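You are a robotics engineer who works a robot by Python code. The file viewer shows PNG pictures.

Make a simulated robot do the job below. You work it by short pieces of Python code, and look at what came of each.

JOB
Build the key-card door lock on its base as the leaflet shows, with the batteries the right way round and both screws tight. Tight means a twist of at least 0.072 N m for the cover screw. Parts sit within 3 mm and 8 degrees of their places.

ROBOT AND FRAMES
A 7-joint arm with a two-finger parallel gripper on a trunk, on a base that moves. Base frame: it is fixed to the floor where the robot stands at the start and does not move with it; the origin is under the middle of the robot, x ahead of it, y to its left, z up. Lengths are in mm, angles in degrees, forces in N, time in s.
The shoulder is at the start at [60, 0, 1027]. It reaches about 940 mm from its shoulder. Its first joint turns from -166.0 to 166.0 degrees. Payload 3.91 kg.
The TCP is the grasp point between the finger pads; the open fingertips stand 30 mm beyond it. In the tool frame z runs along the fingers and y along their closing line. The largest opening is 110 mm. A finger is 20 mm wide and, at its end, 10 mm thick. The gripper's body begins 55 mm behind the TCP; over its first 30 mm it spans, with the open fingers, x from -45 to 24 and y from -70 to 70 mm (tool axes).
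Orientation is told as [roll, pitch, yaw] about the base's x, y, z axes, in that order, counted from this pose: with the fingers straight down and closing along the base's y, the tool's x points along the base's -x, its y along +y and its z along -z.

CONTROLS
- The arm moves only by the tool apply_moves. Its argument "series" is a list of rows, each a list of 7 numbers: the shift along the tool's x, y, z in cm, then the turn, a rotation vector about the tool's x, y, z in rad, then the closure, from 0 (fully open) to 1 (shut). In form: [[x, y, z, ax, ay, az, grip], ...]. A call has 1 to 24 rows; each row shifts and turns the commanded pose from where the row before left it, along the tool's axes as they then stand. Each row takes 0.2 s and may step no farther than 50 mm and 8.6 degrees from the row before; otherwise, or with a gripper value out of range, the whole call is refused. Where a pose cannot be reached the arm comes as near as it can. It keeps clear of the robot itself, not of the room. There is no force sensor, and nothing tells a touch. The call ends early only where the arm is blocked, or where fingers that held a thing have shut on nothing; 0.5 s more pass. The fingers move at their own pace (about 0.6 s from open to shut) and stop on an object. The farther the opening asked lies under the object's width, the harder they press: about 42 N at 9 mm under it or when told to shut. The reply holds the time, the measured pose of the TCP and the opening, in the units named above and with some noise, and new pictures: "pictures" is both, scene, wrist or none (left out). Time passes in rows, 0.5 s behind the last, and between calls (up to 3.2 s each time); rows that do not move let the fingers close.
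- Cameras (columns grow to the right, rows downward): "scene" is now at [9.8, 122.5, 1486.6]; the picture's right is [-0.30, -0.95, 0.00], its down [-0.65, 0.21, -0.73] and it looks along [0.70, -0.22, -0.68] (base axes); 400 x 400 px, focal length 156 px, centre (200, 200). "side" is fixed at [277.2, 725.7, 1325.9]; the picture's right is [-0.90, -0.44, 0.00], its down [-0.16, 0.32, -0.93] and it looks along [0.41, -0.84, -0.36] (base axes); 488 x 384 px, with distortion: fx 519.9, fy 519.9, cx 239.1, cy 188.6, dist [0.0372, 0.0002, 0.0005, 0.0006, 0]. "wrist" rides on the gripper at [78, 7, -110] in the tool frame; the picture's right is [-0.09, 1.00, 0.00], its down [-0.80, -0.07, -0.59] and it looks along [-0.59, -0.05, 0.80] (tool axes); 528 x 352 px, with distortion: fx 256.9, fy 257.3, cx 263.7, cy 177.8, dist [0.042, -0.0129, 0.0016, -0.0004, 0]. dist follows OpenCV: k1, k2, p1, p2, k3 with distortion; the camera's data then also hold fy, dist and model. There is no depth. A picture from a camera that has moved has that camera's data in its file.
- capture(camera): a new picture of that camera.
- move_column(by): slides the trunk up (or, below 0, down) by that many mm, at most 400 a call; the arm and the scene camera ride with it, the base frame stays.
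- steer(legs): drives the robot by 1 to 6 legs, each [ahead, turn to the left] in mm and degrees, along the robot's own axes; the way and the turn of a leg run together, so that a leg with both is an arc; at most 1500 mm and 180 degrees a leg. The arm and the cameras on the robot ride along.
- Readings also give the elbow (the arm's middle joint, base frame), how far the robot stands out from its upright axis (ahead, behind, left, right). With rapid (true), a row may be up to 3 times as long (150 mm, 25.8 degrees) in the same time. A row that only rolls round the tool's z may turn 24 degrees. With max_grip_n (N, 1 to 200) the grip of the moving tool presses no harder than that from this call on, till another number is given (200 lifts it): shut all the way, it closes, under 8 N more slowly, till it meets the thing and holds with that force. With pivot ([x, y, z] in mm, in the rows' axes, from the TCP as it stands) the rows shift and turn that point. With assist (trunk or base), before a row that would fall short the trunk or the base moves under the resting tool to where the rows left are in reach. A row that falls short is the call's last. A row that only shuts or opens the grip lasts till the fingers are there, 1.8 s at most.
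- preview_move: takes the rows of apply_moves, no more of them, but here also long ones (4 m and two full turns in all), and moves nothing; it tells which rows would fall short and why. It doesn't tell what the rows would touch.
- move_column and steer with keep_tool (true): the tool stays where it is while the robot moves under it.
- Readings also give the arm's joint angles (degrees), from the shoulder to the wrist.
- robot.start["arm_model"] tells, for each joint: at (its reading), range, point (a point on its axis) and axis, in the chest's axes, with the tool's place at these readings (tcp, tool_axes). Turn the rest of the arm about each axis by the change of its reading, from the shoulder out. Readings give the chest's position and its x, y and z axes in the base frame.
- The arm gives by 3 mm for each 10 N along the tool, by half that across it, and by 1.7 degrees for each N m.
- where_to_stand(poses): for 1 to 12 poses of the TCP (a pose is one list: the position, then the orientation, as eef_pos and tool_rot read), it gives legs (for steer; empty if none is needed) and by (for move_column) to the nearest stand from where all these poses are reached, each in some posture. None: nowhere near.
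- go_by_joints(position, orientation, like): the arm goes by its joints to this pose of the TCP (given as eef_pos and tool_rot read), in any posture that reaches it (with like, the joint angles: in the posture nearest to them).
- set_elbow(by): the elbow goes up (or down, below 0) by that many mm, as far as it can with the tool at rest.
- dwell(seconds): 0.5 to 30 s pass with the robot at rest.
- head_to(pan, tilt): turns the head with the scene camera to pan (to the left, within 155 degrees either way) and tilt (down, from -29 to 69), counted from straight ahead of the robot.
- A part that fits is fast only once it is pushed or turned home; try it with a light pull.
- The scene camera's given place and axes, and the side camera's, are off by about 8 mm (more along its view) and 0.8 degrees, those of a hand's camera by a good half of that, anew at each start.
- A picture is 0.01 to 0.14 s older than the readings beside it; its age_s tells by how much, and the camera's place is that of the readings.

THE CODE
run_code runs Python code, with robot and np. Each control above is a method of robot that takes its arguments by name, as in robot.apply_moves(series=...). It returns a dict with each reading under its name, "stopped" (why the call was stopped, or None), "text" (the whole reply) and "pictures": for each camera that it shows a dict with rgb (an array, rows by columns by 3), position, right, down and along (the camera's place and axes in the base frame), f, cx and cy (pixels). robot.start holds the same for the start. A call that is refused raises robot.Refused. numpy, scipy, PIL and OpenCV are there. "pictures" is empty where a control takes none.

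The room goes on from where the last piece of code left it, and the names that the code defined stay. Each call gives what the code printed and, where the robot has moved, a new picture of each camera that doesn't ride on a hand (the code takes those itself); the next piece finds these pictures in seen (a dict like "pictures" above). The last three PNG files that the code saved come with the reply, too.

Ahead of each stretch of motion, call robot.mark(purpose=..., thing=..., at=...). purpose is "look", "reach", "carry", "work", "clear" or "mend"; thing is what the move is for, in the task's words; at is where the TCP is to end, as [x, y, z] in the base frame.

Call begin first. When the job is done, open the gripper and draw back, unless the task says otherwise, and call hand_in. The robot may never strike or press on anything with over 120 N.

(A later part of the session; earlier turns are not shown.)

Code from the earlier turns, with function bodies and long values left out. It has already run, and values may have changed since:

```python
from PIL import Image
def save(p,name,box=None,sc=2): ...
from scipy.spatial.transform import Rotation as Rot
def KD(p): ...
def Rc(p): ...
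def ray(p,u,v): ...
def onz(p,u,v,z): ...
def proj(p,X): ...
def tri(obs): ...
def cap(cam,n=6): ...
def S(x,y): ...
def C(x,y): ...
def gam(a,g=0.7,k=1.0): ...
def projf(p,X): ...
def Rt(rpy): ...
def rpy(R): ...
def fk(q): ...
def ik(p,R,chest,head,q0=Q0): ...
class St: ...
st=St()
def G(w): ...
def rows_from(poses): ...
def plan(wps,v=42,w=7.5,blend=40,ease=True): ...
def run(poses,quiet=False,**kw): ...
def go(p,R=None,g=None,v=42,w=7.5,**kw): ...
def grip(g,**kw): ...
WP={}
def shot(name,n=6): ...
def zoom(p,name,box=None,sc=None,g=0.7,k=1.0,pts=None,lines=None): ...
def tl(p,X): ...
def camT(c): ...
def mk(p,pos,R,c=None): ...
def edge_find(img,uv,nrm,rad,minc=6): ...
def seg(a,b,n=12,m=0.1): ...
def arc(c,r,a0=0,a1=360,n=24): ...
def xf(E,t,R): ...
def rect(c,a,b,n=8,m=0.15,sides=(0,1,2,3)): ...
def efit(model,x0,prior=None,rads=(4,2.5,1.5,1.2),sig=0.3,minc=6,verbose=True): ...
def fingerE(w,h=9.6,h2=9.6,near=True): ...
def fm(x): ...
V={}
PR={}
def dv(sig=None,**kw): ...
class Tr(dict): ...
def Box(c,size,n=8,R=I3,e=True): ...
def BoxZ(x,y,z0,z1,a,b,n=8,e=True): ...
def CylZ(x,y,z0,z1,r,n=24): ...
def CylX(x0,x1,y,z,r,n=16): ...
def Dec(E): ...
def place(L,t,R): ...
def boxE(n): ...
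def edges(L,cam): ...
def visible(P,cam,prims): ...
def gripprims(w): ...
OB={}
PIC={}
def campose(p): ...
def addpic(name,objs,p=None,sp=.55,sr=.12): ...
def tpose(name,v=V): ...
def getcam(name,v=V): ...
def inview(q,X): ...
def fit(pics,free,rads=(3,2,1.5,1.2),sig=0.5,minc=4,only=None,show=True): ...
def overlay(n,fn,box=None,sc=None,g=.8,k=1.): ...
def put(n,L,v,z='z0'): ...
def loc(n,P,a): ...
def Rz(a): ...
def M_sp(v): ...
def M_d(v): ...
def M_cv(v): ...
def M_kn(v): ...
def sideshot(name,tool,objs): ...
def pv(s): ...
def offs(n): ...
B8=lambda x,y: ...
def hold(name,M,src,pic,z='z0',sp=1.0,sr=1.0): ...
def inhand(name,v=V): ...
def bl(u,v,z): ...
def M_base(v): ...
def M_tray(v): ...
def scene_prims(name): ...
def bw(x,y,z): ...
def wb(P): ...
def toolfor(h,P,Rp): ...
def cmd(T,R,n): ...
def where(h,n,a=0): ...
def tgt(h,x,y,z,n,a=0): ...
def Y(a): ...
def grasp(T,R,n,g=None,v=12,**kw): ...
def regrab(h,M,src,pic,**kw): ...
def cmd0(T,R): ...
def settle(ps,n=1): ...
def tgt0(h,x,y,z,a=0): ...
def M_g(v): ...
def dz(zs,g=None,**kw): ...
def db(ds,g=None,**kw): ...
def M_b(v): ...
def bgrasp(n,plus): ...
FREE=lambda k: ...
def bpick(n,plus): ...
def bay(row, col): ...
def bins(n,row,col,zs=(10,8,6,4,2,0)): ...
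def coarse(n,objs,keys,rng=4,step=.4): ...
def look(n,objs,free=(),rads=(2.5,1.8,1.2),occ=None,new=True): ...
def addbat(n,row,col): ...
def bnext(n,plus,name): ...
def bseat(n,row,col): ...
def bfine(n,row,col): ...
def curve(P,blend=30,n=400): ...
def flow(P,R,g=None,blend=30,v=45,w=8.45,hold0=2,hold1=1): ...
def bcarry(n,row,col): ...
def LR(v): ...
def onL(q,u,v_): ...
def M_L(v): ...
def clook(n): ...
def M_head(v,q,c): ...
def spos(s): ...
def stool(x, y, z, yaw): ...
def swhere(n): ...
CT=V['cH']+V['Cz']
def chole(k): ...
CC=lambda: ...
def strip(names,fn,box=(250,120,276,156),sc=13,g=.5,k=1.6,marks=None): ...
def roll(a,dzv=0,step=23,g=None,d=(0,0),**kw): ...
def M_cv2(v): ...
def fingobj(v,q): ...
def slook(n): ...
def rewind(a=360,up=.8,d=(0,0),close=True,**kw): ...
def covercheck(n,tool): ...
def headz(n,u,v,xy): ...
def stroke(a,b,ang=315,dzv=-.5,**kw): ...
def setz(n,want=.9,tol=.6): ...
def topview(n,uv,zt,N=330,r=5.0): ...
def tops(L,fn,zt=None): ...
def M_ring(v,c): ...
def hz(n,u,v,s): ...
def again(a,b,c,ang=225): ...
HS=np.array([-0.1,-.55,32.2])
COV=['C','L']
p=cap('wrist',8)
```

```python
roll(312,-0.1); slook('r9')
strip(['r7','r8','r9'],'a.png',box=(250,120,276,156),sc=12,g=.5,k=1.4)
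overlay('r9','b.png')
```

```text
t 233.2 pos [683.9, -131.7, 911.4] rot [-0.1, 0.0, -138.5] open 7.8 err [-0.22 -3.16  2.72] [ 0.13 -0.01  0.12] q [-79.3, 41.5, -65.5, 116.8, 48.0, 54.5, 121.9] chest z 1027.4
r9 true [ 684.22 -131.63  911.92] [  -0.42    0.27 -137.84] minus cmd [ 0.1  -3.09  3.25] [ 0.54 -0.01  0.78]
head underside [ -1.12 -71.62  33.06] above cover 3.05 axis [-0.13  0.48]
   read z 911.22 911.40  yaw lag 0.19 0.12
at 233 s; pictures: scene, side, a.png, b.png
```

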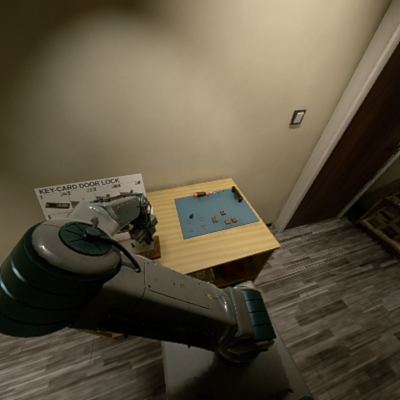

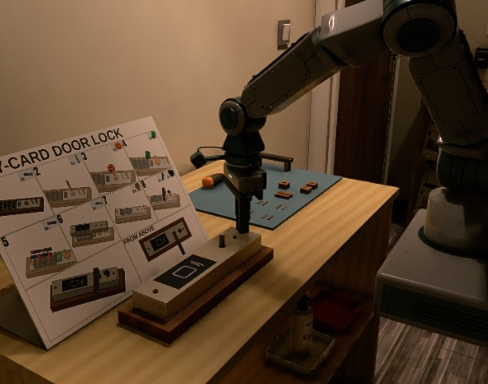

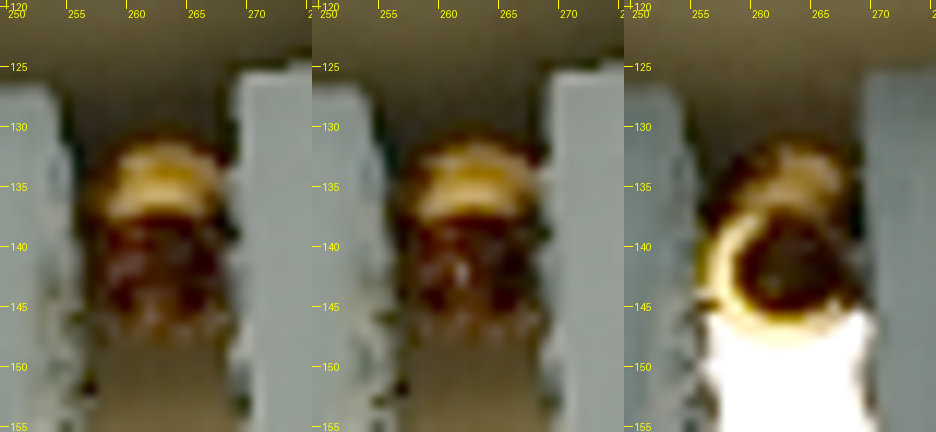

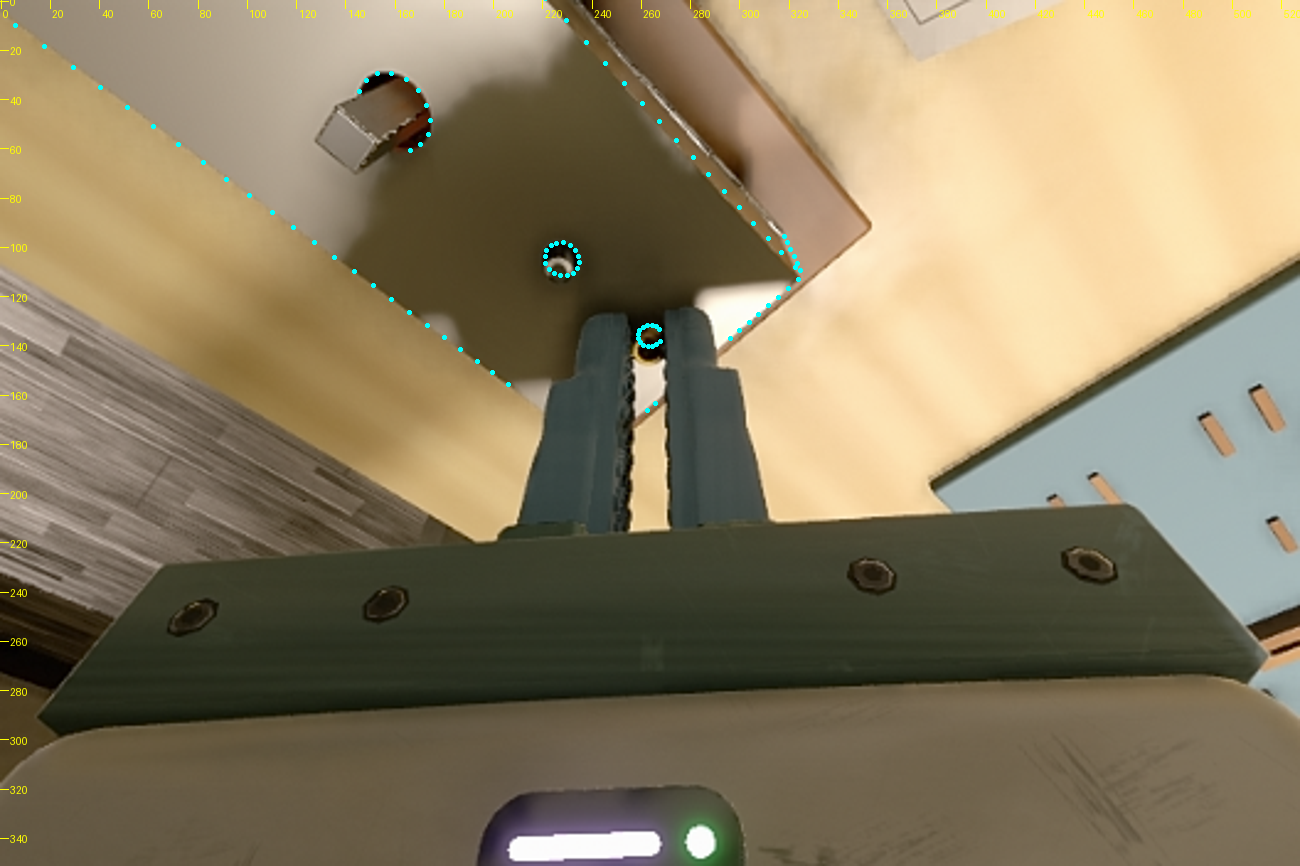

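```python
for n in ['l%d'%i for i in range(11,35)]+['r8','r9']:
    try:
        t,R=tpose(n); r=st.log[WP[n]['li']][2]; P=wb(t+R@HS); print(n,'cmd',WP[n]['cp'],'head',P[:2],'%.2f'%(P[2]-CT),'mpz',WP[n]['mp'][2],'yaw %.0f'%rpy(R)[2],'open',WP[n]['open'],'q',r['joint angles'])
    except Exception as e: print(n,e)
print(st.last['text'])
```

```text
l11 cmd [715.95 130.62 908.51] head [  0.5  190.55] 3.52 mpz 912.4 yaw 173 open 7.8 q [-41.3, 46.8, 16.4, 75.3, -14.4, 59.8, -117.5]
l12 cmd [715.95 130.62 908.31] head [  0.61 190.36] 3.22 mpz 912.1 yaw 83 open 7.8 q [-53.3, 45.8, -3.9, 75.3, 2.6, 58.9, -38.3]
l13 cmd [715.95 130.62 907.81] head [  0.4  190.86] 2.70 mpz 910.0 yaw -137 open 7.8 q [-78.9, 56.8, -52.4, 75.3, 45.0, 68.9, 157.0]
l14 cmd [715.95 130.62 909.61] head [ -0.24 190.8 ] 4.25 mpz 913.4 yaw 173 open 17.0 q [-42.2, 46.3, 14.8, 75.5, -12.9, 59.6, -118.4]
l15 cmd [716.25 130.58 908.01] head [  0.2  190.58] 2.13 mpz 911.0 yaw -147 open 7.9 q [-36.9, 48.1, 24.3, 75.2, -21.3, 61.2, -152.9]
l16 cmd [716.25 130.58 906.51] head [  0.35 190.8 ] 1.95 mpz 910.4 yaw -146 open 8.0 q [-79.3, 57.2, -53.1, 75.4, 45.8, 69.1, 166.2]
l17 cmd [716.25 130.58 907.21] head [  1.36 191.56] -0.08 mpz 908.2 yaw -147 open 8.0 q [-37.2, 48.3, 23.7, 74.9, -20.8, 61.0, -153.8]
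l18 cmd [716.25 130.58 906.41] head [  1.28 191.57] -0.38 mpz 908.7 yaw -147 open 7.9 q [-79.6, 58.1, -54.4, 75.0, 46.9, 69.8, 165.6]
l19 cmd [715.49 130.07 908.71] head [ -0.39 190.76] 4.36 mpz 914.0 yaw 173 open 16.0 q [-42.2, 46.5, 15.0, 75.2, -13.3, 60.0, -118.2]
l20 cmd [714.4 130.9 914.1] head [ -1.13 190.46] 5.07 mpz 914.1 yaw -107 open 0.1 q [-76.6, 54.4, -47.0, 75.1, 39.7, 67.3, 130.3]
l21 cmd [715.1  130.82 913.1 ] head [  0.34 190.69] 3.35 mpz 912.0 yaw 173 open 15.8 q [-41.5, 46.8, 15.8, 74.8, -13.6, 60.5, -118.3]
l22 cmd [715.1  130.82 909.94] head [ -0.05 189.8 ] 1.14 mpz 909.4 yaw 174 open 15.8 q [-41.6, 46.9, 15.8, 75.1, -13.7, 60.1, -118.3]
l23 cmd [715.1  130.82 909.64] head [  0.09 190.51] -0.10 mpz 909.2 yaw -141 open 7.7 q [-79.3, 57.5, -53.3, 75.2, 45.9, 69.4, 160.9]
l24 cmd [715.15 131.31 910.24] head [  0.43 189.9 ] 0.95 mpz 909.3 yaw 129 open 15.8 q [-47.5, 46.1, 5.8, 75.2, -5.3, 59.1, -78.9]
l25 cmd [715.15 131.31 910.24] head [  0.1  190.94] 0.28 mpz 908.4 yaw 83 open 7.6 q [-53.8, 46.2, -5.1, 75.0, 4.1, 59.2, -39.4]
l26 cmd [715.15 131.31 910.24] head [  0.6 191.8] 0.31 mpz 908.3 yaw 39 open 7.6 q [-60.2, 47.3, -16.1, 74.6, 13.2, 60.4, 0.1]
l27 cmd [715.15 131.31 910.24] head [  0.31 190.23] 0.72 mpz 909.3 yaw -52 open 7.2 q [-71.0, 50.9, -35.5, 75.2, 29.8, 63.3, 79.7]
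l28 cmd [715.15 131.31 911.74] head [  0.3  189.73] 2.83 mpz 911.1 yaw 84 open 16.1 q [-54.3, 45.8, -5.9, 75.3, 4.5, 59.0, -39.9]
l29 cmd [715.15 131.31 909.68] head [  0.35 190.26] 0.44 mpz 907.9 yaw 83 open 16.1 q [-54.3, 46.1, -5.8, 75.3, 4.5, 58.8, -39.8]
l30 cmd [715.15 131.31 909.88] head [  0.01 189.55] 1.43 mpz 910.7 yaw 83 open 16.1 q [-54.5, 46.0, -6.3, 75.3, 5.0, 59.0, -40.5]
l31 cmd [715.15 131.31 909.88] head [  0.01 189.54] 1.44 mpz 910.7 yaw 83 open 16.1 q [-54.5, 46.0, -6.3, 75.3, 5.0, 59.0, -40.5]
l32 cmd [715.15 131.31 910.08] head [ -0.26 190.28] 2.22 mpz 910.6 yaw 84 open 16.4 q [-54.4, 46.1, -5.8, 75.2, 4.4, 59.1, -39.9]
l33 cmd [715.15 131.31 909.48] head [  0.12 190.39] 1.31 mpz 910.5 yaw 84 open 7.2 q [-54.4, 46.2, -5.9, 75.1, 4.3, 59.1, -39.8]
l34 cmd [715.15 131.31 900.98] head [  0.11 190.39] 1.20 mpz 910.2 yaw 84 open 7.1 q [-54.3, 46.2, -5.8, 75.3, 4.3, 58.6, -39.8]
r8 cmd [ 684.12 -128.54  908.78] head [ -0.45 -71.02] 4.32 mpz 912.9 yaw 174 open 7.8 q [-22.3, 23.5, 9.0, 116.6, -5.6, 40.5, -143.0]
r9 cmd [ 684.12 -128.54  908.68] head [ -1.12 -71.62] 3.05 mpz 911.4 yaw -138 open 7.8 q [-79.3, 41.5, -65.5, 116.8, 48.0, 54.5, 121.9]
time_s: 233.2
eef_pos: [683.9, -131.7, 911.4]
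tool_rot: [-0.1, 0.0, -138.5]
opening: 7.8
joint angles: [-79.3, 41.5, -65.5, 116.8, 48.0, 54.5, 121.9]
elbow: [391.0, -72.0, 1301.5]
joints allow a turn about the tool's z of: [60.0, -360.0]
trunk travel left (down, up): [-472.0, 138.0]
robot x, y, heading: [228.4, -312.7, -4.3]
stands out: [525.0, 256.0, 329.0, 258.0]
chest position: [228.1, -312.9, 1027.4]
chest axes: [[0.9971, -0.0757, 0.0006], [0.0757, 0.9971, 0.0002], [-0.0007, -0.0001, 1.0]]
head pan, tilt: [-17.7, 43.0]
at 233 s; pictures: none, as the robot has not moved
```

```python
rewind(338,up=1.4,d=(.2,.9),close=False); slook('r10')
strip(['r9','r10'],'a.png',box=(244,118,284,158),sc=14,g=.5,k=1.3,marks='h1')
```

```text
t 237.1 pos [684.2, -126.9, 909.7] rot [-0.1, 0.2, -160.5] open 15.6 err [-0.22  0.77 -0.38] [ 0.21 -0.24  0.12] q [-17.6, 24.1, 14.6, 117.0, -9.2, 39.7, -165.9] chest z 1027.4
r10 true [ 685.84 -129.63  909.84] [   0.07    0.03 -160.75] minus cmd [ 1.42 -1.95 -0.23] [-0.01 -0.14 -0.13]
head underside [  0.51 -69.58  30.97] above cover 0.97 axis [ 0.06 -0.05]
   read z 908.84 909.70  yaw lag 0.31 0.12
at 237 s; pictures: scene, side, a.png
```

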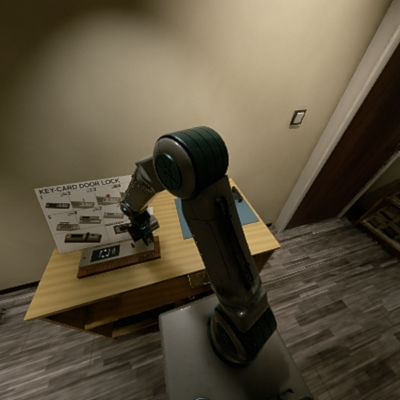

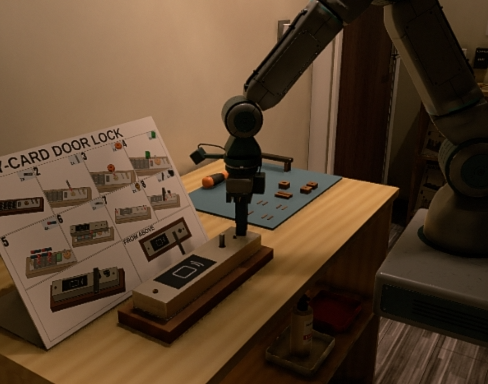

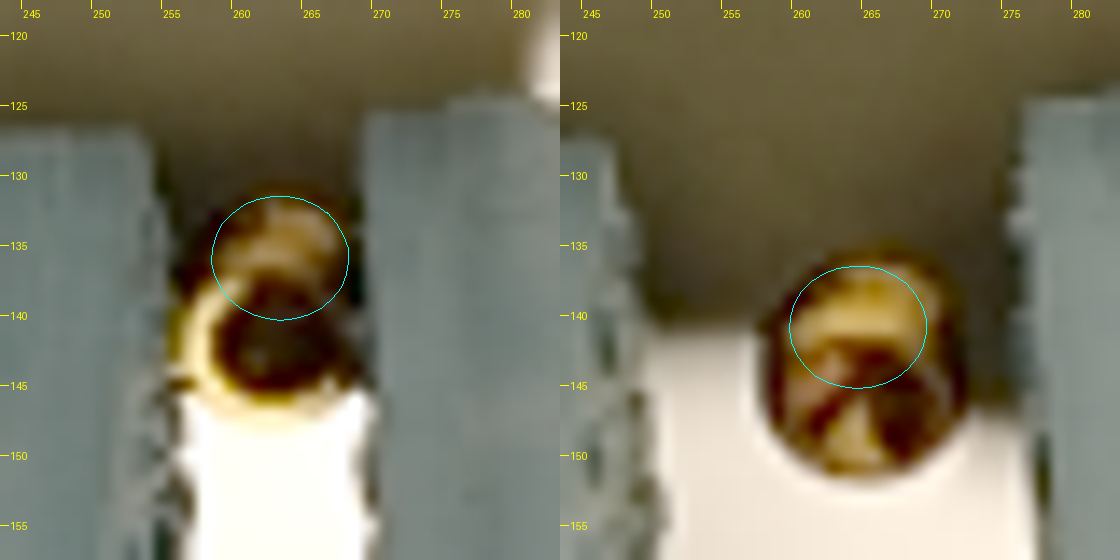

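```python
HR_=(0.01,-70.75)
print('head top',headz('r10',265,146,HR_))
def stroke2(b,ang,d0=(0,0,0),d1=(0,0,0),**kw):
    B=Rz(V['Ba']); p0=st.p+B@np.array(d0,float); n=int(np.ceil(ang/23))
    ps=[(p0,st.R,st.g)]*int(np.any(d0))+[(p0,st.R,1.0)]+[(p0+B@np.array(d1,float)*(i+1)/n,st.R@Rz(ang*(i+1)/n),1.0) for i in range(n)]
    run(ps,**kw); slook(b)
stroke2('r11',380,(-.2,-.9,.3),(.6,1.3,-.8))
strip(['r9','r10','r11'],'a.png',box=(244,118,284,158),sc=11,g=.5,k=1.3,marks='h1')
```

```text
head top 6.2934753090319155
t 241.7 pos [684.0, -129.2, 908.6] rot [0.2, -0.3, 179.0] open 7.3 err [-0.87 -1.88 -0.98] [-0.15  0.22 -0.38] q [-81.5, 46.0, -69.8, 116.6, 52.7, 58.0, 161.0] chest z 1027.2
r11 true [ 685.04 -131.14  909.08] [  0.15  -0.4  179.45] minus cmd [ 0.17 -3.82 -0.49] [-0.09  0.32  0.07]
head underside [ -0.19 -71.17  30.21] above cover 0.21 axis [-0.38 -0.19]
   read z 907.85 908.60  yaw lag -0.38 -0.38
at 242 s; pictures: scene, side, a.png
```

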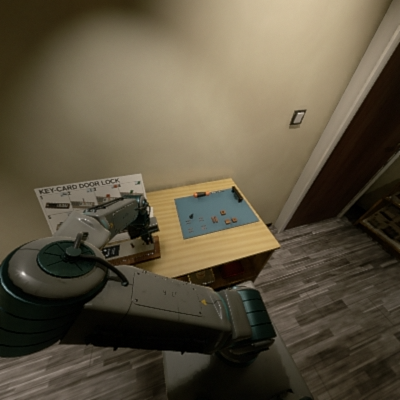

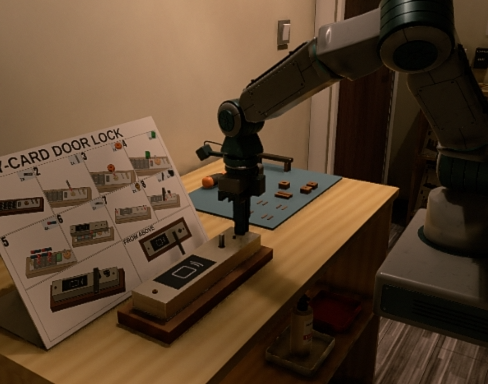

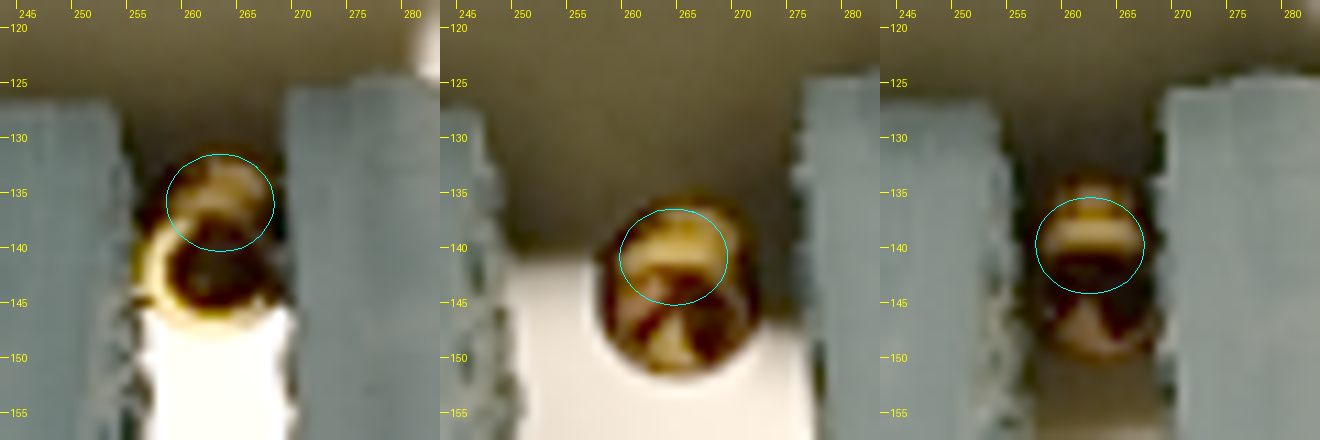

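```python
def cycle(a,b,ang=380,want=1.1):
    rewind(380,up=.8,d=(-.6,-1.3),close=False); P=slook(a)
    e=np.array([HR_[0],HR_[1]+.2,CT+want])-P
    e=np.where(abs(e)>[.8,.8,.6],e,0)
    if abs(e[2])>1.5:
        db([e,e]); P=slook(a); e=np.zeros(3)
        if abs(P[2]-CT-want)>1: print('height off'); return False
    stroke2(b,ang,e,(.6,1.3,-.8)); return not st.last['stopped'] and st.last['opening']>6
ok=cycle('r12','r13')
if ok: ok=cycle('r14','r15')
strip([n for n in ['r12','r13','r14','r15'] if n in WP],'a.png',box=(248,124,278,158),sc=11,g=.5,k=1.3,marks='h1')
```

```text
t 246.0 pos [683.6, -129.0, 911.5] rot [0.1, -0.1, -160.4] open 15.7 err [-0.52 -0.46  1.12] [-0.08 -0.02  0.22] q [-14.9, 24.2, 17.9, 116.8, -11.3, 40.7, -164.0] chest z 1025.8
r12 true [ 685.25 -130.69  912.07] [   0.19   -0.15 -160.46] minus cmd [ 1.13 -2.15  1.7 ] [-0.18 -0.01  0.16]
head underside [ -0.02 -70.81  33.2 ] above cover 3.20 axis [-0.05 -0.23]
   read z 909.22 911.50  yaw lag 0.33 0.22
t 246.5 pos [684.6, -127.8, 907.8] rot [0.0, -0.1, -160.5] open 15.7 err [ 0.48  0.74 -0.48] [0.02 0.01 0.12] q [-15.1, 24.4, 17.8, 116.9, -11.3, 40.4, -163.6] chest z 1025.8
r12 true [ 684.73 -130.46  910.52] [   0.1    -0.18 -160.45] minus cmd [ 0.61 -1.92  2.24] [-0.1   0.06  0.17]
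head underside [ -0.6  -70.6   31.65] above cover 1.65 axis [-0.12 -0.17]
   read z 908.82 907.80  yaw lag 0.23 0.12
t 251.2 pos [684.2, -128.6, 907.1] rot [0.3, -0.2, 179.0] open 7.8 err [-0.67 -1.28 -0.38] [-0.25  0.12 -0.38] q [-81.9, 46.8, -70.4, 116.7, 53.5, 58.4, 160.4] chest z 1027.6
r13 true [ 684.87 -131.03  908.55] [  0.32  -0.26 179.12] minus cmd [ 0.01 -3.71  1.07] [-0.27  0.19 -0.26]
head underside [ -0.27 -71.17  29.68] above cover -0.33 axis [-0.23 -0.35]
   read z 907.31 907.10  yaw lag -0.25 -0.38
t 255.3 pos [683.9, -127.9, 909.1] rot [0.1, -0.2, -160.6] open 16.1 err [-0.22  0.64  0.82] [-0.11  0.08  0.02] q [-14.8, 24.7, 18.3, 116.6, -11.8, 40.6, -163.3] chest z 1026.1
r14 true [ 686.24 -130.4   909.92] [   0.44   -0.26 -161.74] minus cmd [ 2.12 -1.86  1.64] [-0.45  0.02 -1.12]
head underside [  0.95 -70.55  31.05] above cover 1.04 axis [-0.05 -0.51]
   read z 908.47 909.10  yaw lag 0.14 0.02
t 259.9 pos [683.6, -128.2, 910.4] rot [0.5, 0.0, 179.2] open 7.3 err [-0.34 -0.99  2.92] [-0.45 -0.07 -0.18] q [-82.2, 46.5, -70.7, 116.7, 53.0, 58.4, 160.8] chest z 1026.0
r15 true [ 682.82 -130.79  909.37] [   0.06   -0.05 -179.77] minus cmd [-1.12 -3.58  1.89] [-0.01 -0.03  0.85]
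head underside [ -2.25 -71.01  30.5 ] above cover 0.49 axis [-0.05 -0.06]
   read z 909.10 910.40  yaw lag -0.20 -0.18
at 260 s; pictures: scene, side, a.png
```

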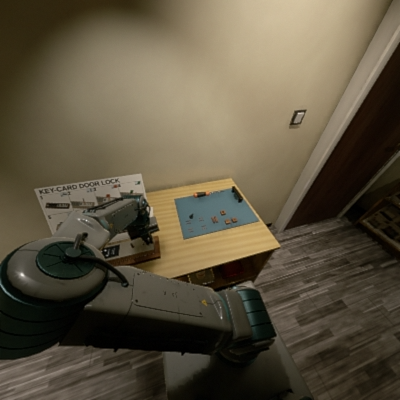

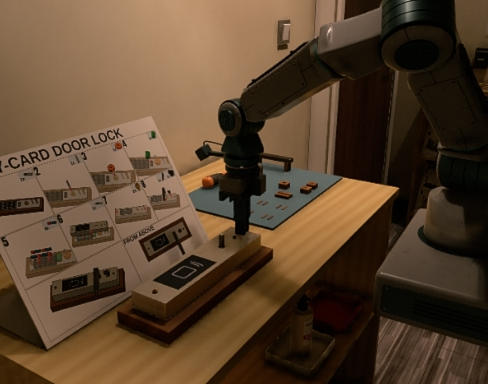

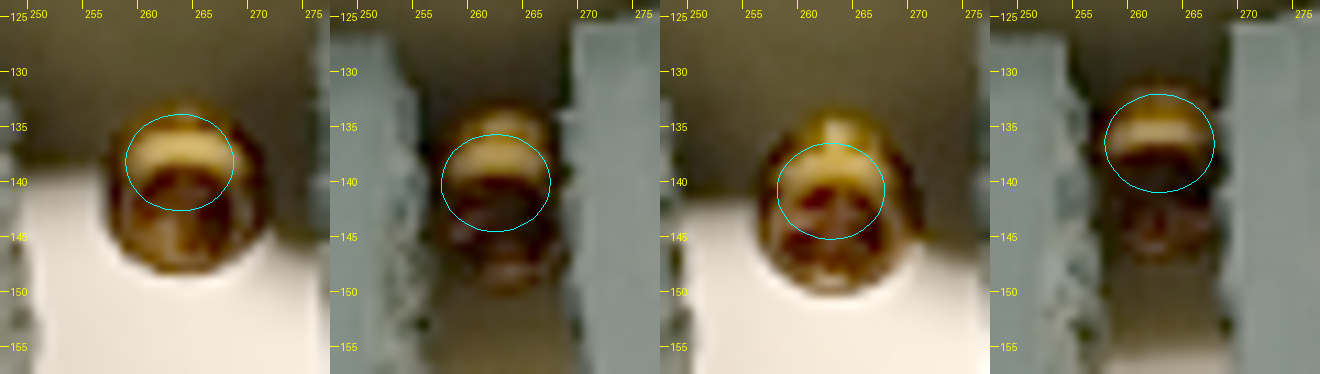

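```python
overlay('r15','a.png'); overlay('r14','b.png')
```

```text
at 260 s; pictures: a.png, b.png
```

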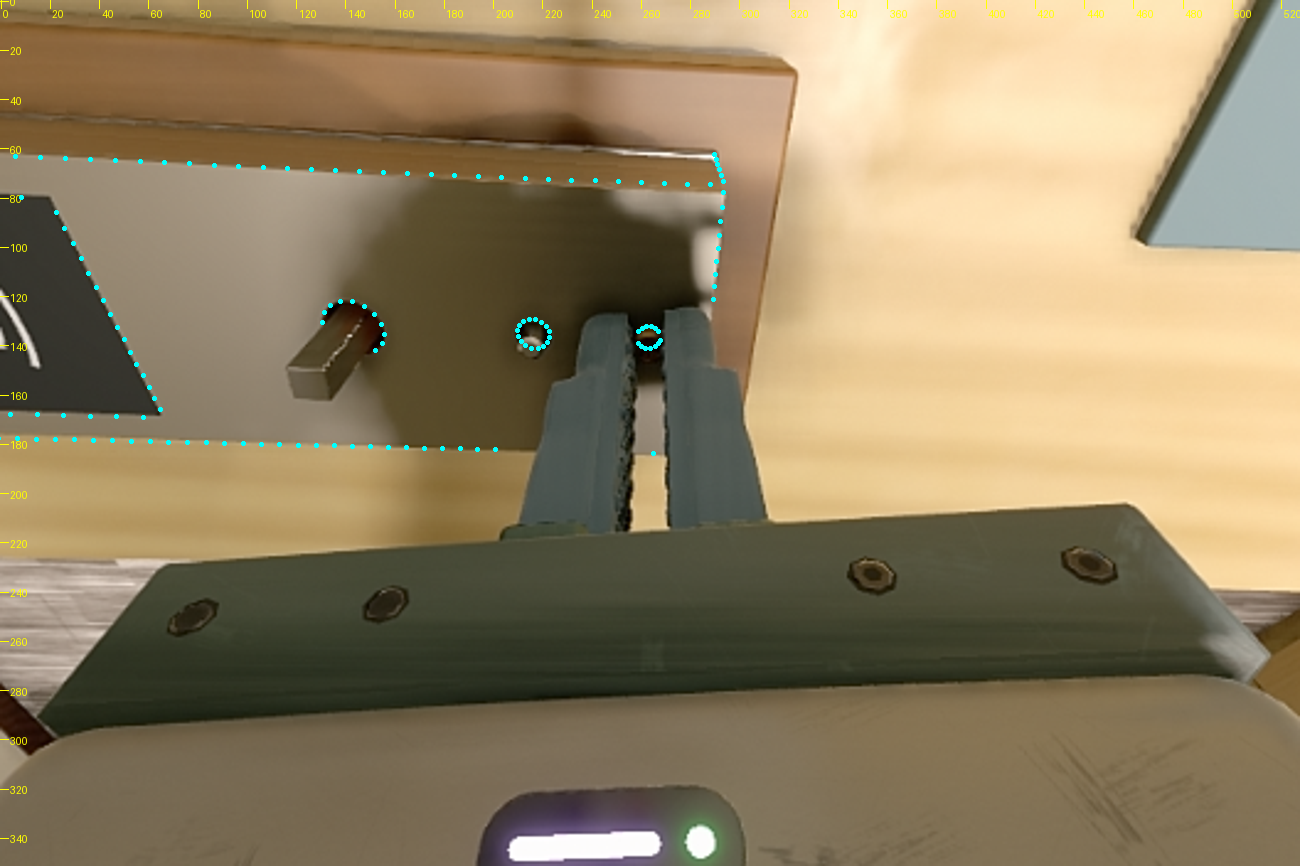

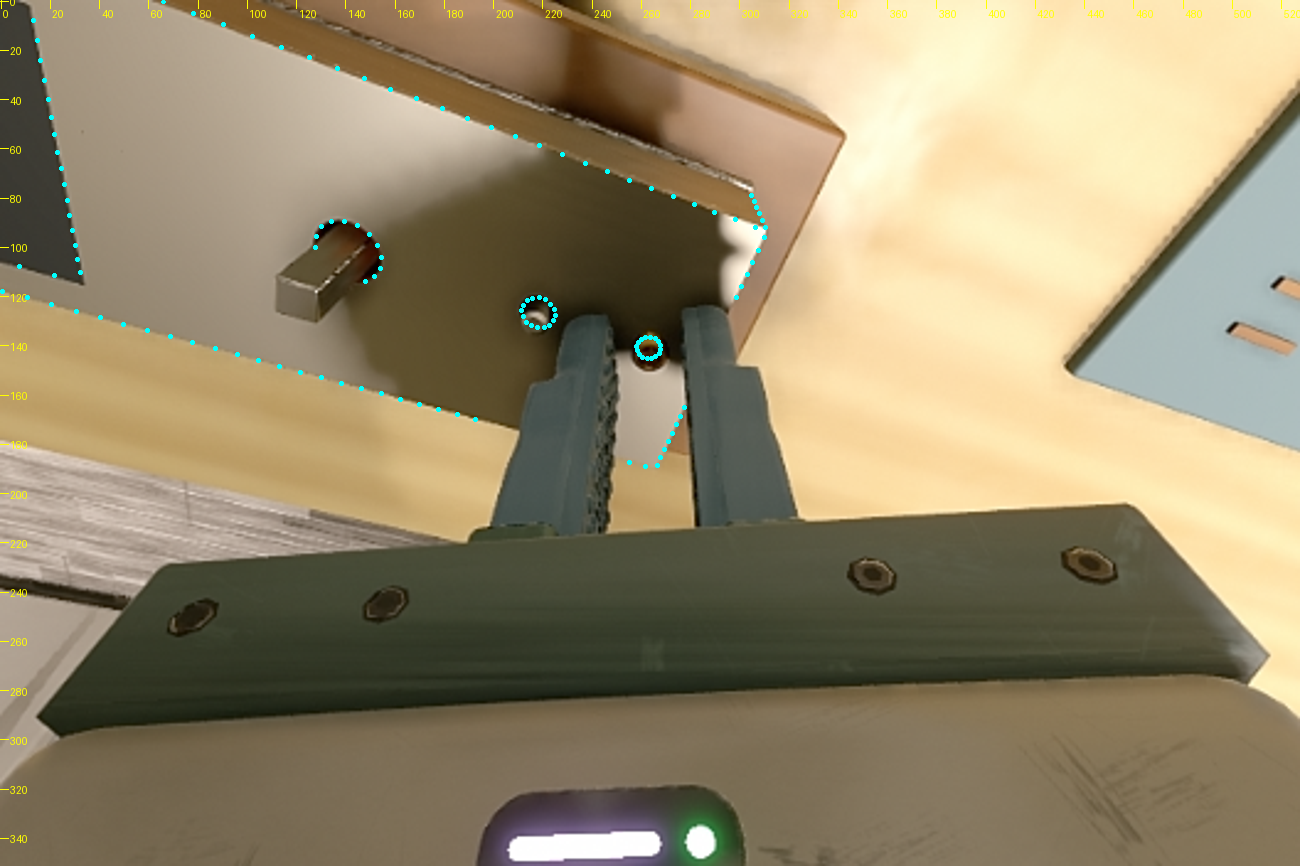

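```python
for n in ['r10','r12','r14','r11','r13','r15']:
    PIC[n]['objs']=COV+['wood','pin','S']
    overlay(n,'t_%s.png'%n,box=(0,0,528,240),sc=1.3)
    PIC[n]['objs']=list(COV)
    print(n, st.log[WP[n]['li']][2]['robot x, y, heading'], rpy(WP[n]['R0']))
Image.fromarray(np.hstack([np.vstack([np.array(Image.open('t_%s.png'%n)) for n in L]) for L in (['r10','r12','r14'],['r11','r13','r15'])])).save('a.png')
def diff(a,b,fn):
    A=WP[a]['rgb'].mean(-1);B=WP[b]['rgb'].mean(-1); zoom({'rgb':np.stack([A,B,B],-1)},fn,(0,0,528,260),2.5,.7)
diff('r12','r14','b.png'); diff('r13','r15','c.png')
```

```text
r10 [228.5, -312.7, -4.3] [  -0.1    0.2 -160.4]
r12 [228.5, -312.7, -4.3] [   0.04   -0.06 -160.45]
r14 [228.5, -312.7, -4.3] [   0.16   -0.14 -160.54]
r11 [228.5, -312.7, -4.3] [  0.2   -0.29 179.  ]
r13 [228.5, -312.7, -4.3] [  0.25  -0.15 179.07]
r15 [228.5, -312.7, -4.3] [  0.44   0.02 179.19]
at 260 s; pictures: a.png, b.png, c.png
```

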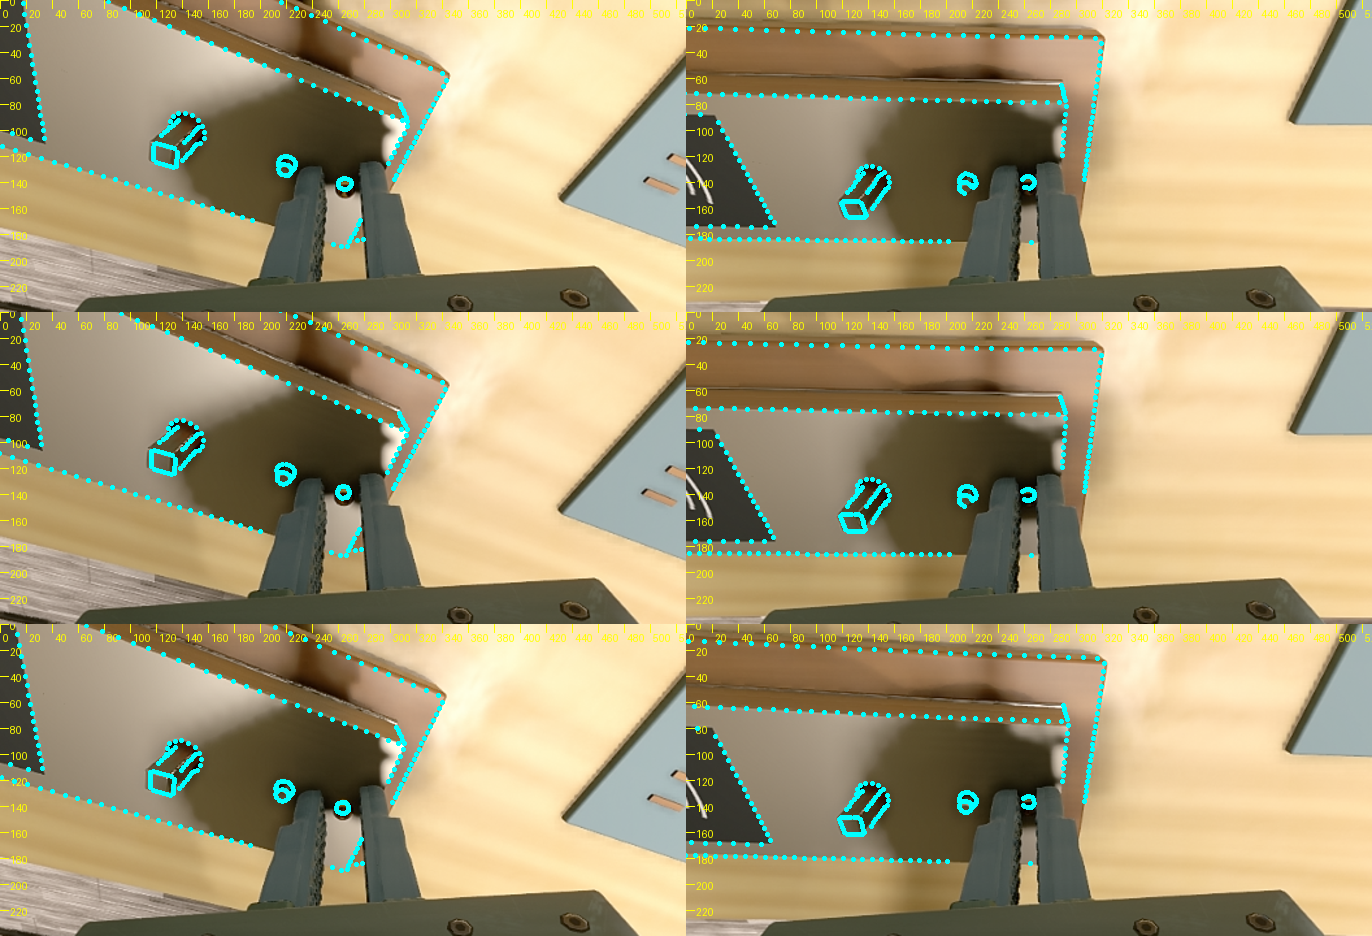

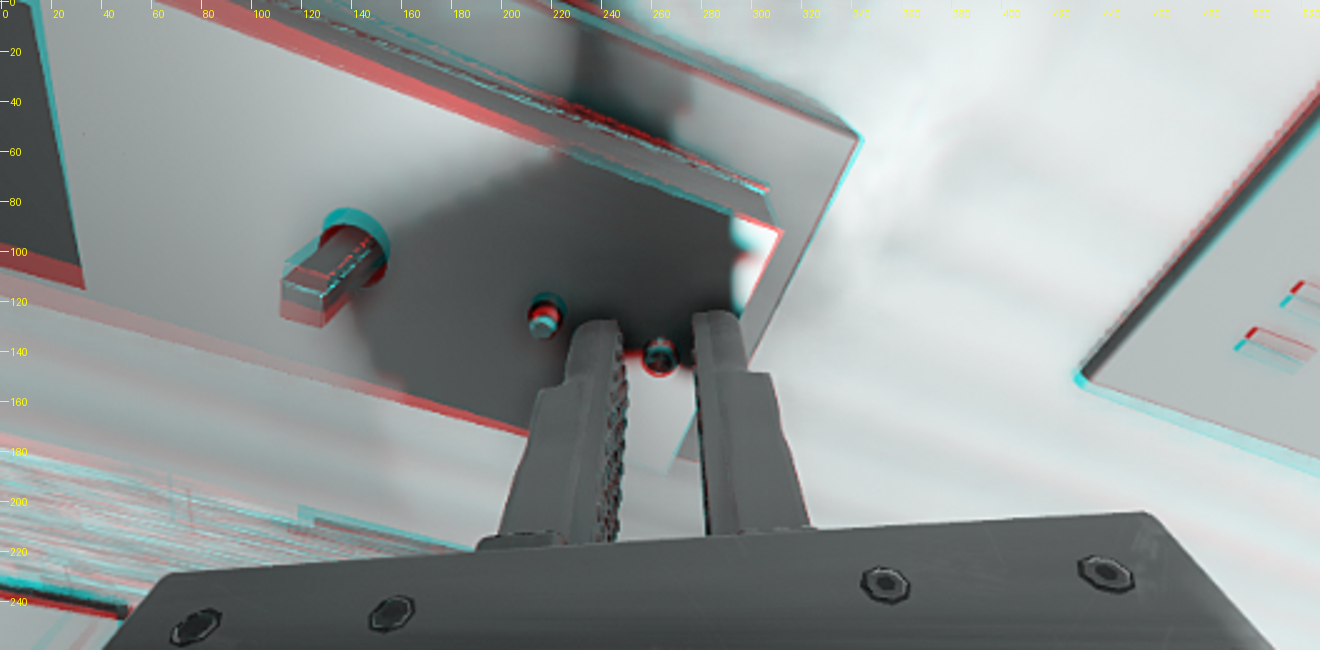

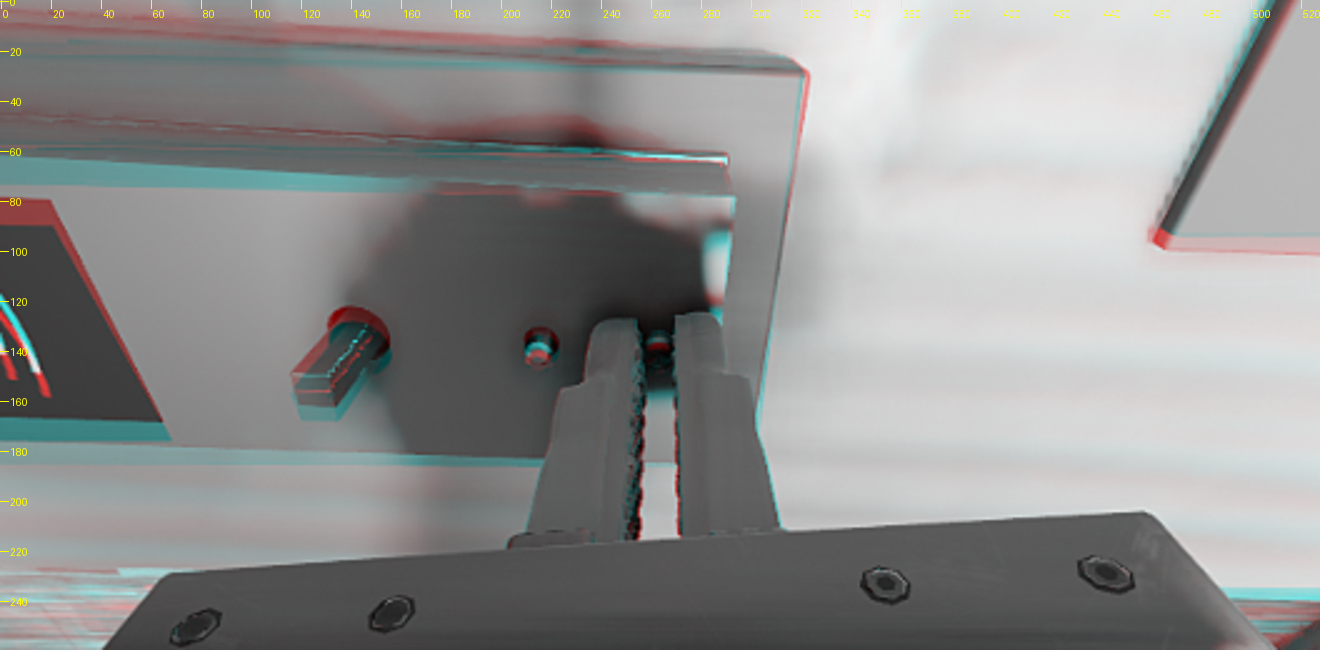

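```python
def relook(n):
    for i,s in ((5,1.5),(3,.25),(4,.25)): PR[n+'_%d'%i]=(0,s)
    fit([n],[n+'_*'],rads=(2.5,1.8,1.2),show=False); t,R=tpose(n); P=wb(t+R@HS)
    print(n,'head',P[:2],'h %.2f'%(P[2]-CT),'true',t,'cmd z %.2f'%WP[n]['cp'][2],'rot vs cmd',np.degrees(Rot.from_matrix(R@WP[n]['cR'].T).as_rotvec()),'vs read',[round(V[n+'_%d'%i],2) for i in (3,4,5)]); return P
for n in ['l13','l16','l18','l22','l23','l24','l25','l26','l27','l28','l29e','l31e','l33','l34','r8','r9','r10','r11','r12','r13','r14','r15']: relook(n)
print([round(headz(n,u,v,HR_),2) for n,u,v in [('r10',265,146.2),('r12',264,143.3),('r14',263,145)]])
```

```text
l13 head [  0.3  190.76] h 2.54 true [716.17 129.08 911.41] cmd z 907.81 rot vs cmd [0.22 0.33 0.58] vs read [np.float64(0.01), np.float64(0.2), np.float64(0.82)]
l16 head [  0.13 190.66] h 1.75 true [715.91 128.88 910.63] cmd z 906.51 rot vs cmd [0.32 0.29 0.91] vs read [np.float64(0.04), np.float64(0.2), np.float64(0.91)]
l18 head [  1.3  191.57] h -0.31 true [717.17 129.79 908.57] cmd z 906.41 rot vs cmd [0.06 0.29 0.17] vs read [np.float64(0.07), np.float64(0.12), np.float64(-0.07)]
l22 head [ -0.08 189.79] h 1.12 true [715.33 128.19 910.  ] cmd z 909.94 rot vs cmd [-0.09  0.19  0.3 ] vs read [np.float64(0.05), np.float64(0.12), np.float64(0.1)]
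l23 head [  0.05 190.48] h -0.13 true [715.8  129.01 908.75] cmd z 909.64 rot vs cmd [-0.01 -0.03  0.24] vs read [np.float64(-0.02), np.float64(-0.0), np.float64(0.32)]
l24 head [  0.44 189.92] h 0.86 true [715.37 128.38 909.74] cmd z 910.24 rot vs cmd [-0.05  0.04  0.4 ] vs read [np.float64(-0.18), np.float64(0.16), np.float64(-0.18)]
l25 head [  0.1  190.93] h 0.30 true [715.09 129.7  909.17] cmd z 910.24 rot vs cmd [0.14 0.26 0.05] vs read [np.float64(0.05), np.float64(0.04), np.float64(0.01)]
l26 head [  0.35 190.83] h 0.24 true [715.56 130.09 909.12] cmd z 910.24 rot vs cmd [-0.06  0.44  0.74] vs read [np.float64(0.1), np.float64(-0.03), np.float64(0.87)]
l27 head [  0.29 190.18] h 0.65 true [715.95 129.46 909.52] cmd z 910.24 rot vs cmd [ 0.02 -0.03  0.14] vs read [np.float64(0.03), np.float64(-0.13), np.float64(0.14)]
l28 head [  0.3  189.71] h 2.87 true [714.97 128.49 911.74] cmd z 911.74 rot vs cmd [ 0.1  -0.04  0.22] vs read [np.float64(0.04), np.float64(0.02), np.float64(0.05)]
l29e head [  0.28 190.78] h 0.39 true [716.04 129.28 909.27] cmd z 909.38 rot vs cmd [-0.01 -0.06  0.09] vs read [np.float64(-0.0), np.float64(0.0), np.float64(0.01)]
l31e head [ -0.42 189.98] h 1.06 true [714.52 129.36 909.93] cmd z 909.58 rot vs cmd [-0.13  0.15  0.85] vs read [np.float64(-0.05), np.float64(-0.19), np.float64(0.92)]
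l33 head [  0.09 190.39] h 1.31 true [714.87 129.31 910.19] cmd z 909.48 rot vs cmd [-0.12  0.    0.35] vs read [np.float64(-0.01), np.float64(0.01), np.float64(0.13)]
l34 head [  0.1  190.39] h 1.20 true [714.63 129.16 910.07] cmd z 900.98 rot vs cmd [ 0.13 -0.43  0.39] vs read [np.float64(-0.03), np.float64(0.01), np.float64(0.03)]
r8 head [ -0.38 -71.02] h 4.51 true [ 684.8  -130.92  913.39] cmd z 908.78 rot vs cmd [-0.21  0.3   0.36] vs read [np.float64(-0.16), np.float64(0.17), np.float64(0.13)]
r9 head [ -0.22 -71.59] h 3.59 true [ 685.09 -131.43  912.46] cmd z 908.68 rot vs cmd [ 0.07 -0.07  1.58] vs read [np.float64(-0.13), np.float64(-0.03), np.float64(1.43)]
r10 head [  0.44 -69.56] h 1.02 true [ 685.81 -129.6   909.9 ] cmd z 910.08 rot vs cmd [-0.02 -0.07 -0.2 ] vs read [np.float64(-0.23), np.float64(0.17), np.float64(-0.42)]
r11 head [ -0.05 -71.12] h 0.32 true [ 685.21 -131.06  909.2 ] cmd z 909.58 rot vs cmd [-0.18  0.38  0.18] vs read [np.float64(-0.03), np.float64(0.17), np.float64(0.55)]
r12 head [ -0.57 -70.57] h 1.72 true [ 684.79 -130.39  910.6 ] cmd z 908.28 rot vs cmd [-0.16  0.12  0.19] vs read [np.float64(-0.15), np.float64(0.15), np.float64(0.01)]
r13 head [ -0.21 -71.15] h -0.17 true [ 684.96 -130.98  908.71] cmd z 907.48 rot vs cmd [-0.36  0.22 -0.22] vs read [np.float64(-0.16), np.float64(0.15), np.float64(0.09)]
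r14 head [  0.53 -70.71] h 0.93 true [ 685.87 -130.63  909.81] cmd z 908.28 rot vs cmd [-0.25  0.13 -1.6 ] vs read [np.float64(-0.1), np.float64(0.13), np.float64(-1.68)]
r15 head [ -0.55 -71.21] h 1.40 true [ 684.6  -130.96  910.28] cmd z 907.48 rot vs cmd [-0.4   0.17  1.88] vs read [np.float64(-0.01), np.float64(0.27), np.float64(2.07)]
[np.float64(6.69), np.float64(6.2), np.float64(5.7)]
at 260 s; pictures: none, as the robot has not moved
```

```python
print(WP['r15'].get('age_s'),WP['r14'].get('age_s'),WP['r13'].get('age_s'),WP['r11'].get('age_s'),WP['r9'].get('age_s'))
slook('r15b'); relook('r15b')
strip(['r11','r13','r15','r15b'],'a.png',box=(248,124,278,158),sc=11,g=.5,k=1.3,marks='h1')
```

```text
0.124 0.127 0.113 0.137 0.11
r15b true [ 682.72 -130.71  909.43] [   0.12   -0.03 -179.87] minus cmd [-1.22 -3.5   1.94] [-0.07 -0.05  0.75]
head underside [ -2.34 -70.97  30.55] above cover 0.55 axis [-0.02 -0.12]
   read z 909.10 910.40  yaw lag -0.20 -0.18
r15b head [ -0.54 -71.21] h 1.42 true [ 684.61 -130.96  910.3 ] cmd z 907.48 rot vs cmd [-0.41  0.16  1.89] vs read [np.float64(-0.02), np.float64(0.27), np.float64(2.08)]
at 260 s; pictures: a.png
```

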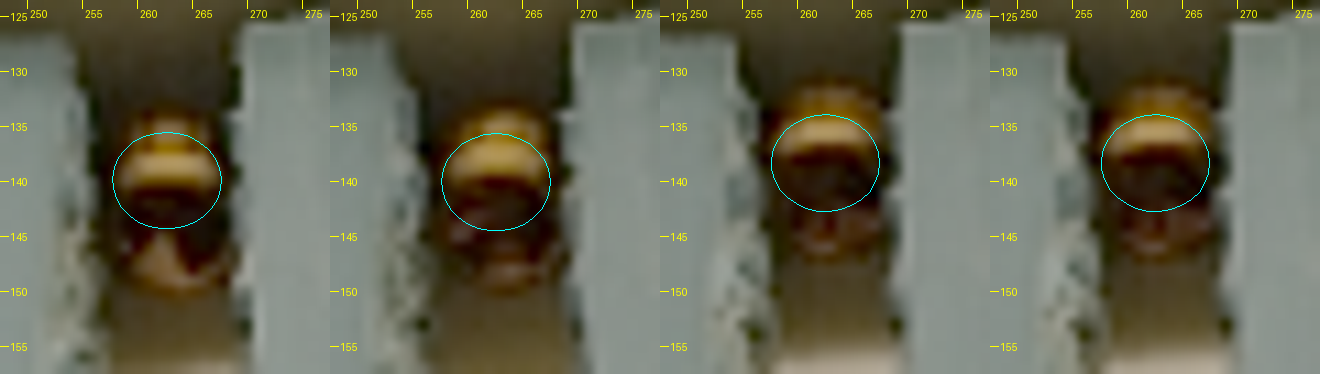

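```python
def slook(n):
    p=shot(n); addpic(n,list(COV),sp=1.2,sr=.2); p['p0']=(campose(p)[0]+p['mp'])/2; PIC[n]['occ']=['S']; PR[n+'_5']=(0,1.5)
    coarse(n,COV,[n+'_0',n+'_1']); fit([n],[n+'_*'],rads=(3,2.5),show=False); return relook(n)
ok=cycle('r16','r17',want=1.0)
strip([n for n in ['r14','r15','r16','r17'] if n in WP],'a.png',box=(248,124,278,158),sc=11,g=.5,k=1.3,marks='h1')
```

```text
t 264.2 pos [683.9, -128.0, 909.3] rot [0.1, -0.1, -160.7] open 16.4 err [0.71 0.43 1.02] [-0.08 -0.02 -0.08] q [-15.5, 24.4, 17.6, 116.8, -11.2, 40.5, -163.6] chest z 1027.7
r16 head [ -0.4  -70.17] h 2.60 true [ 684.98 -129.98  911.48] cmd z 908.28 rot vs cmd [-0.23  0.07  0.17] vs read [np.float64(-0.16), np.float64(0.09), np.float64(0.11)]
t 264.8 pos [685.3, -129.2, 908.5] rot [0.0, -0.1, -160.8] open 16.4 err [ 2.11 -0.77  1.82] [ 0.02  0.01 -0.18] q [-15.3, 24.6, 17.5, 117.0, -11.2, 40.1, -163.6] chest z 1027.7
r16 head [ -0.47 -70.58] h 0.39 true [ 684.87 -130.46  909.27] cmd z 906.68 rot vs cmd [-0.08  0.08  0.11] vs read [np.float64(-0.11), np.float64(0.12), np.float64(0.22)]
t 269.1 pos [686.0, -127.5, 907.5] rot [0.2, -0.1, 178.9] open 7.8 err [ 2.06 -0.29  1.62] [-0.15  0.02 -0.48] q [-82.0, 46.7, -70.5, 116.6, 53.5, 58.4, 160.6] chest z 1026.3
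r17 head [  1.32 -70.85] h -0.42 true [ 686.48 -130.81  908.46] cmd z 905.88 rot vs cmd [-0.42  0.16  0.85] vs read [np.float64(-0.32), np.float64(0.2), np.float64(1.26)]
at 269 s; pictures: scene, side, a.png
```

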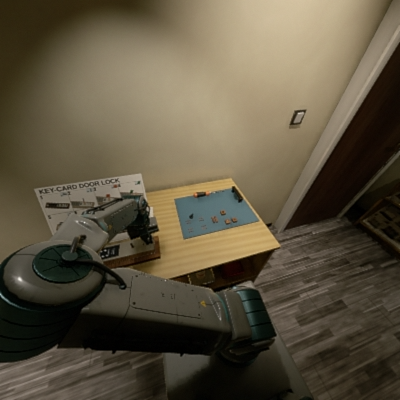

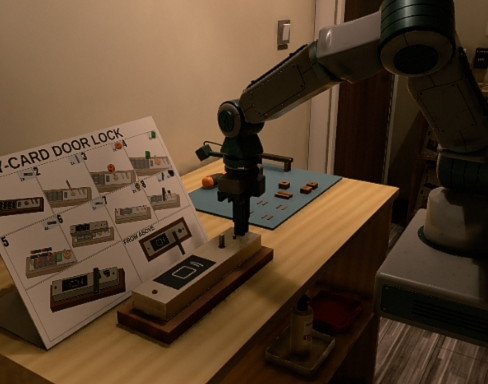

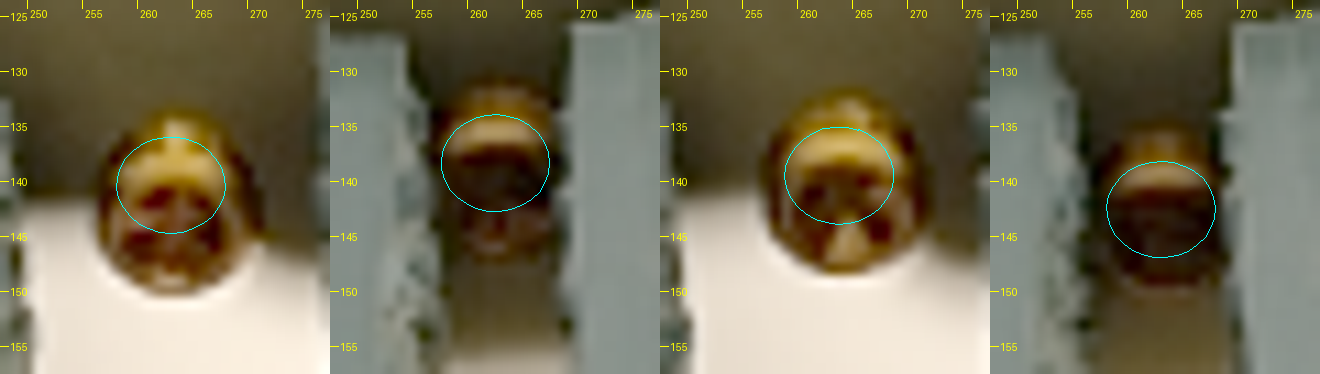

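```python
rewind(380,up=1.4,d=(-.6,-1.3),close=False); slook('r18')
strip(['r12','r14','r16','r18'],'a.png',box=(248,124,278,158),sc=11,g=.5,k=1.3,marks='h1')
```

```text
t 273.4 pos [684.7, -127.0, 909.7] rot [-0.2, -0.3, -160.5] open 15.8 err [1.51 1.43 2.42] [0.14 0.27 0.12] q [-15.6, 24.5, 17.3, 116.6, -10.5, 40.7, -164.4] chest z 1026.5
r18 head [  0.11 -70.3 ] h 2.09 true [ 685.53 -130.22  910.96] cmd z 907.28 rot vs cmd [-0.14  0.16  0.41] vs read [np.float64(-0.28), np.float64(-0.08), np.float64(0.27)]
at 273 s; pictures: scene, side, a.png
```

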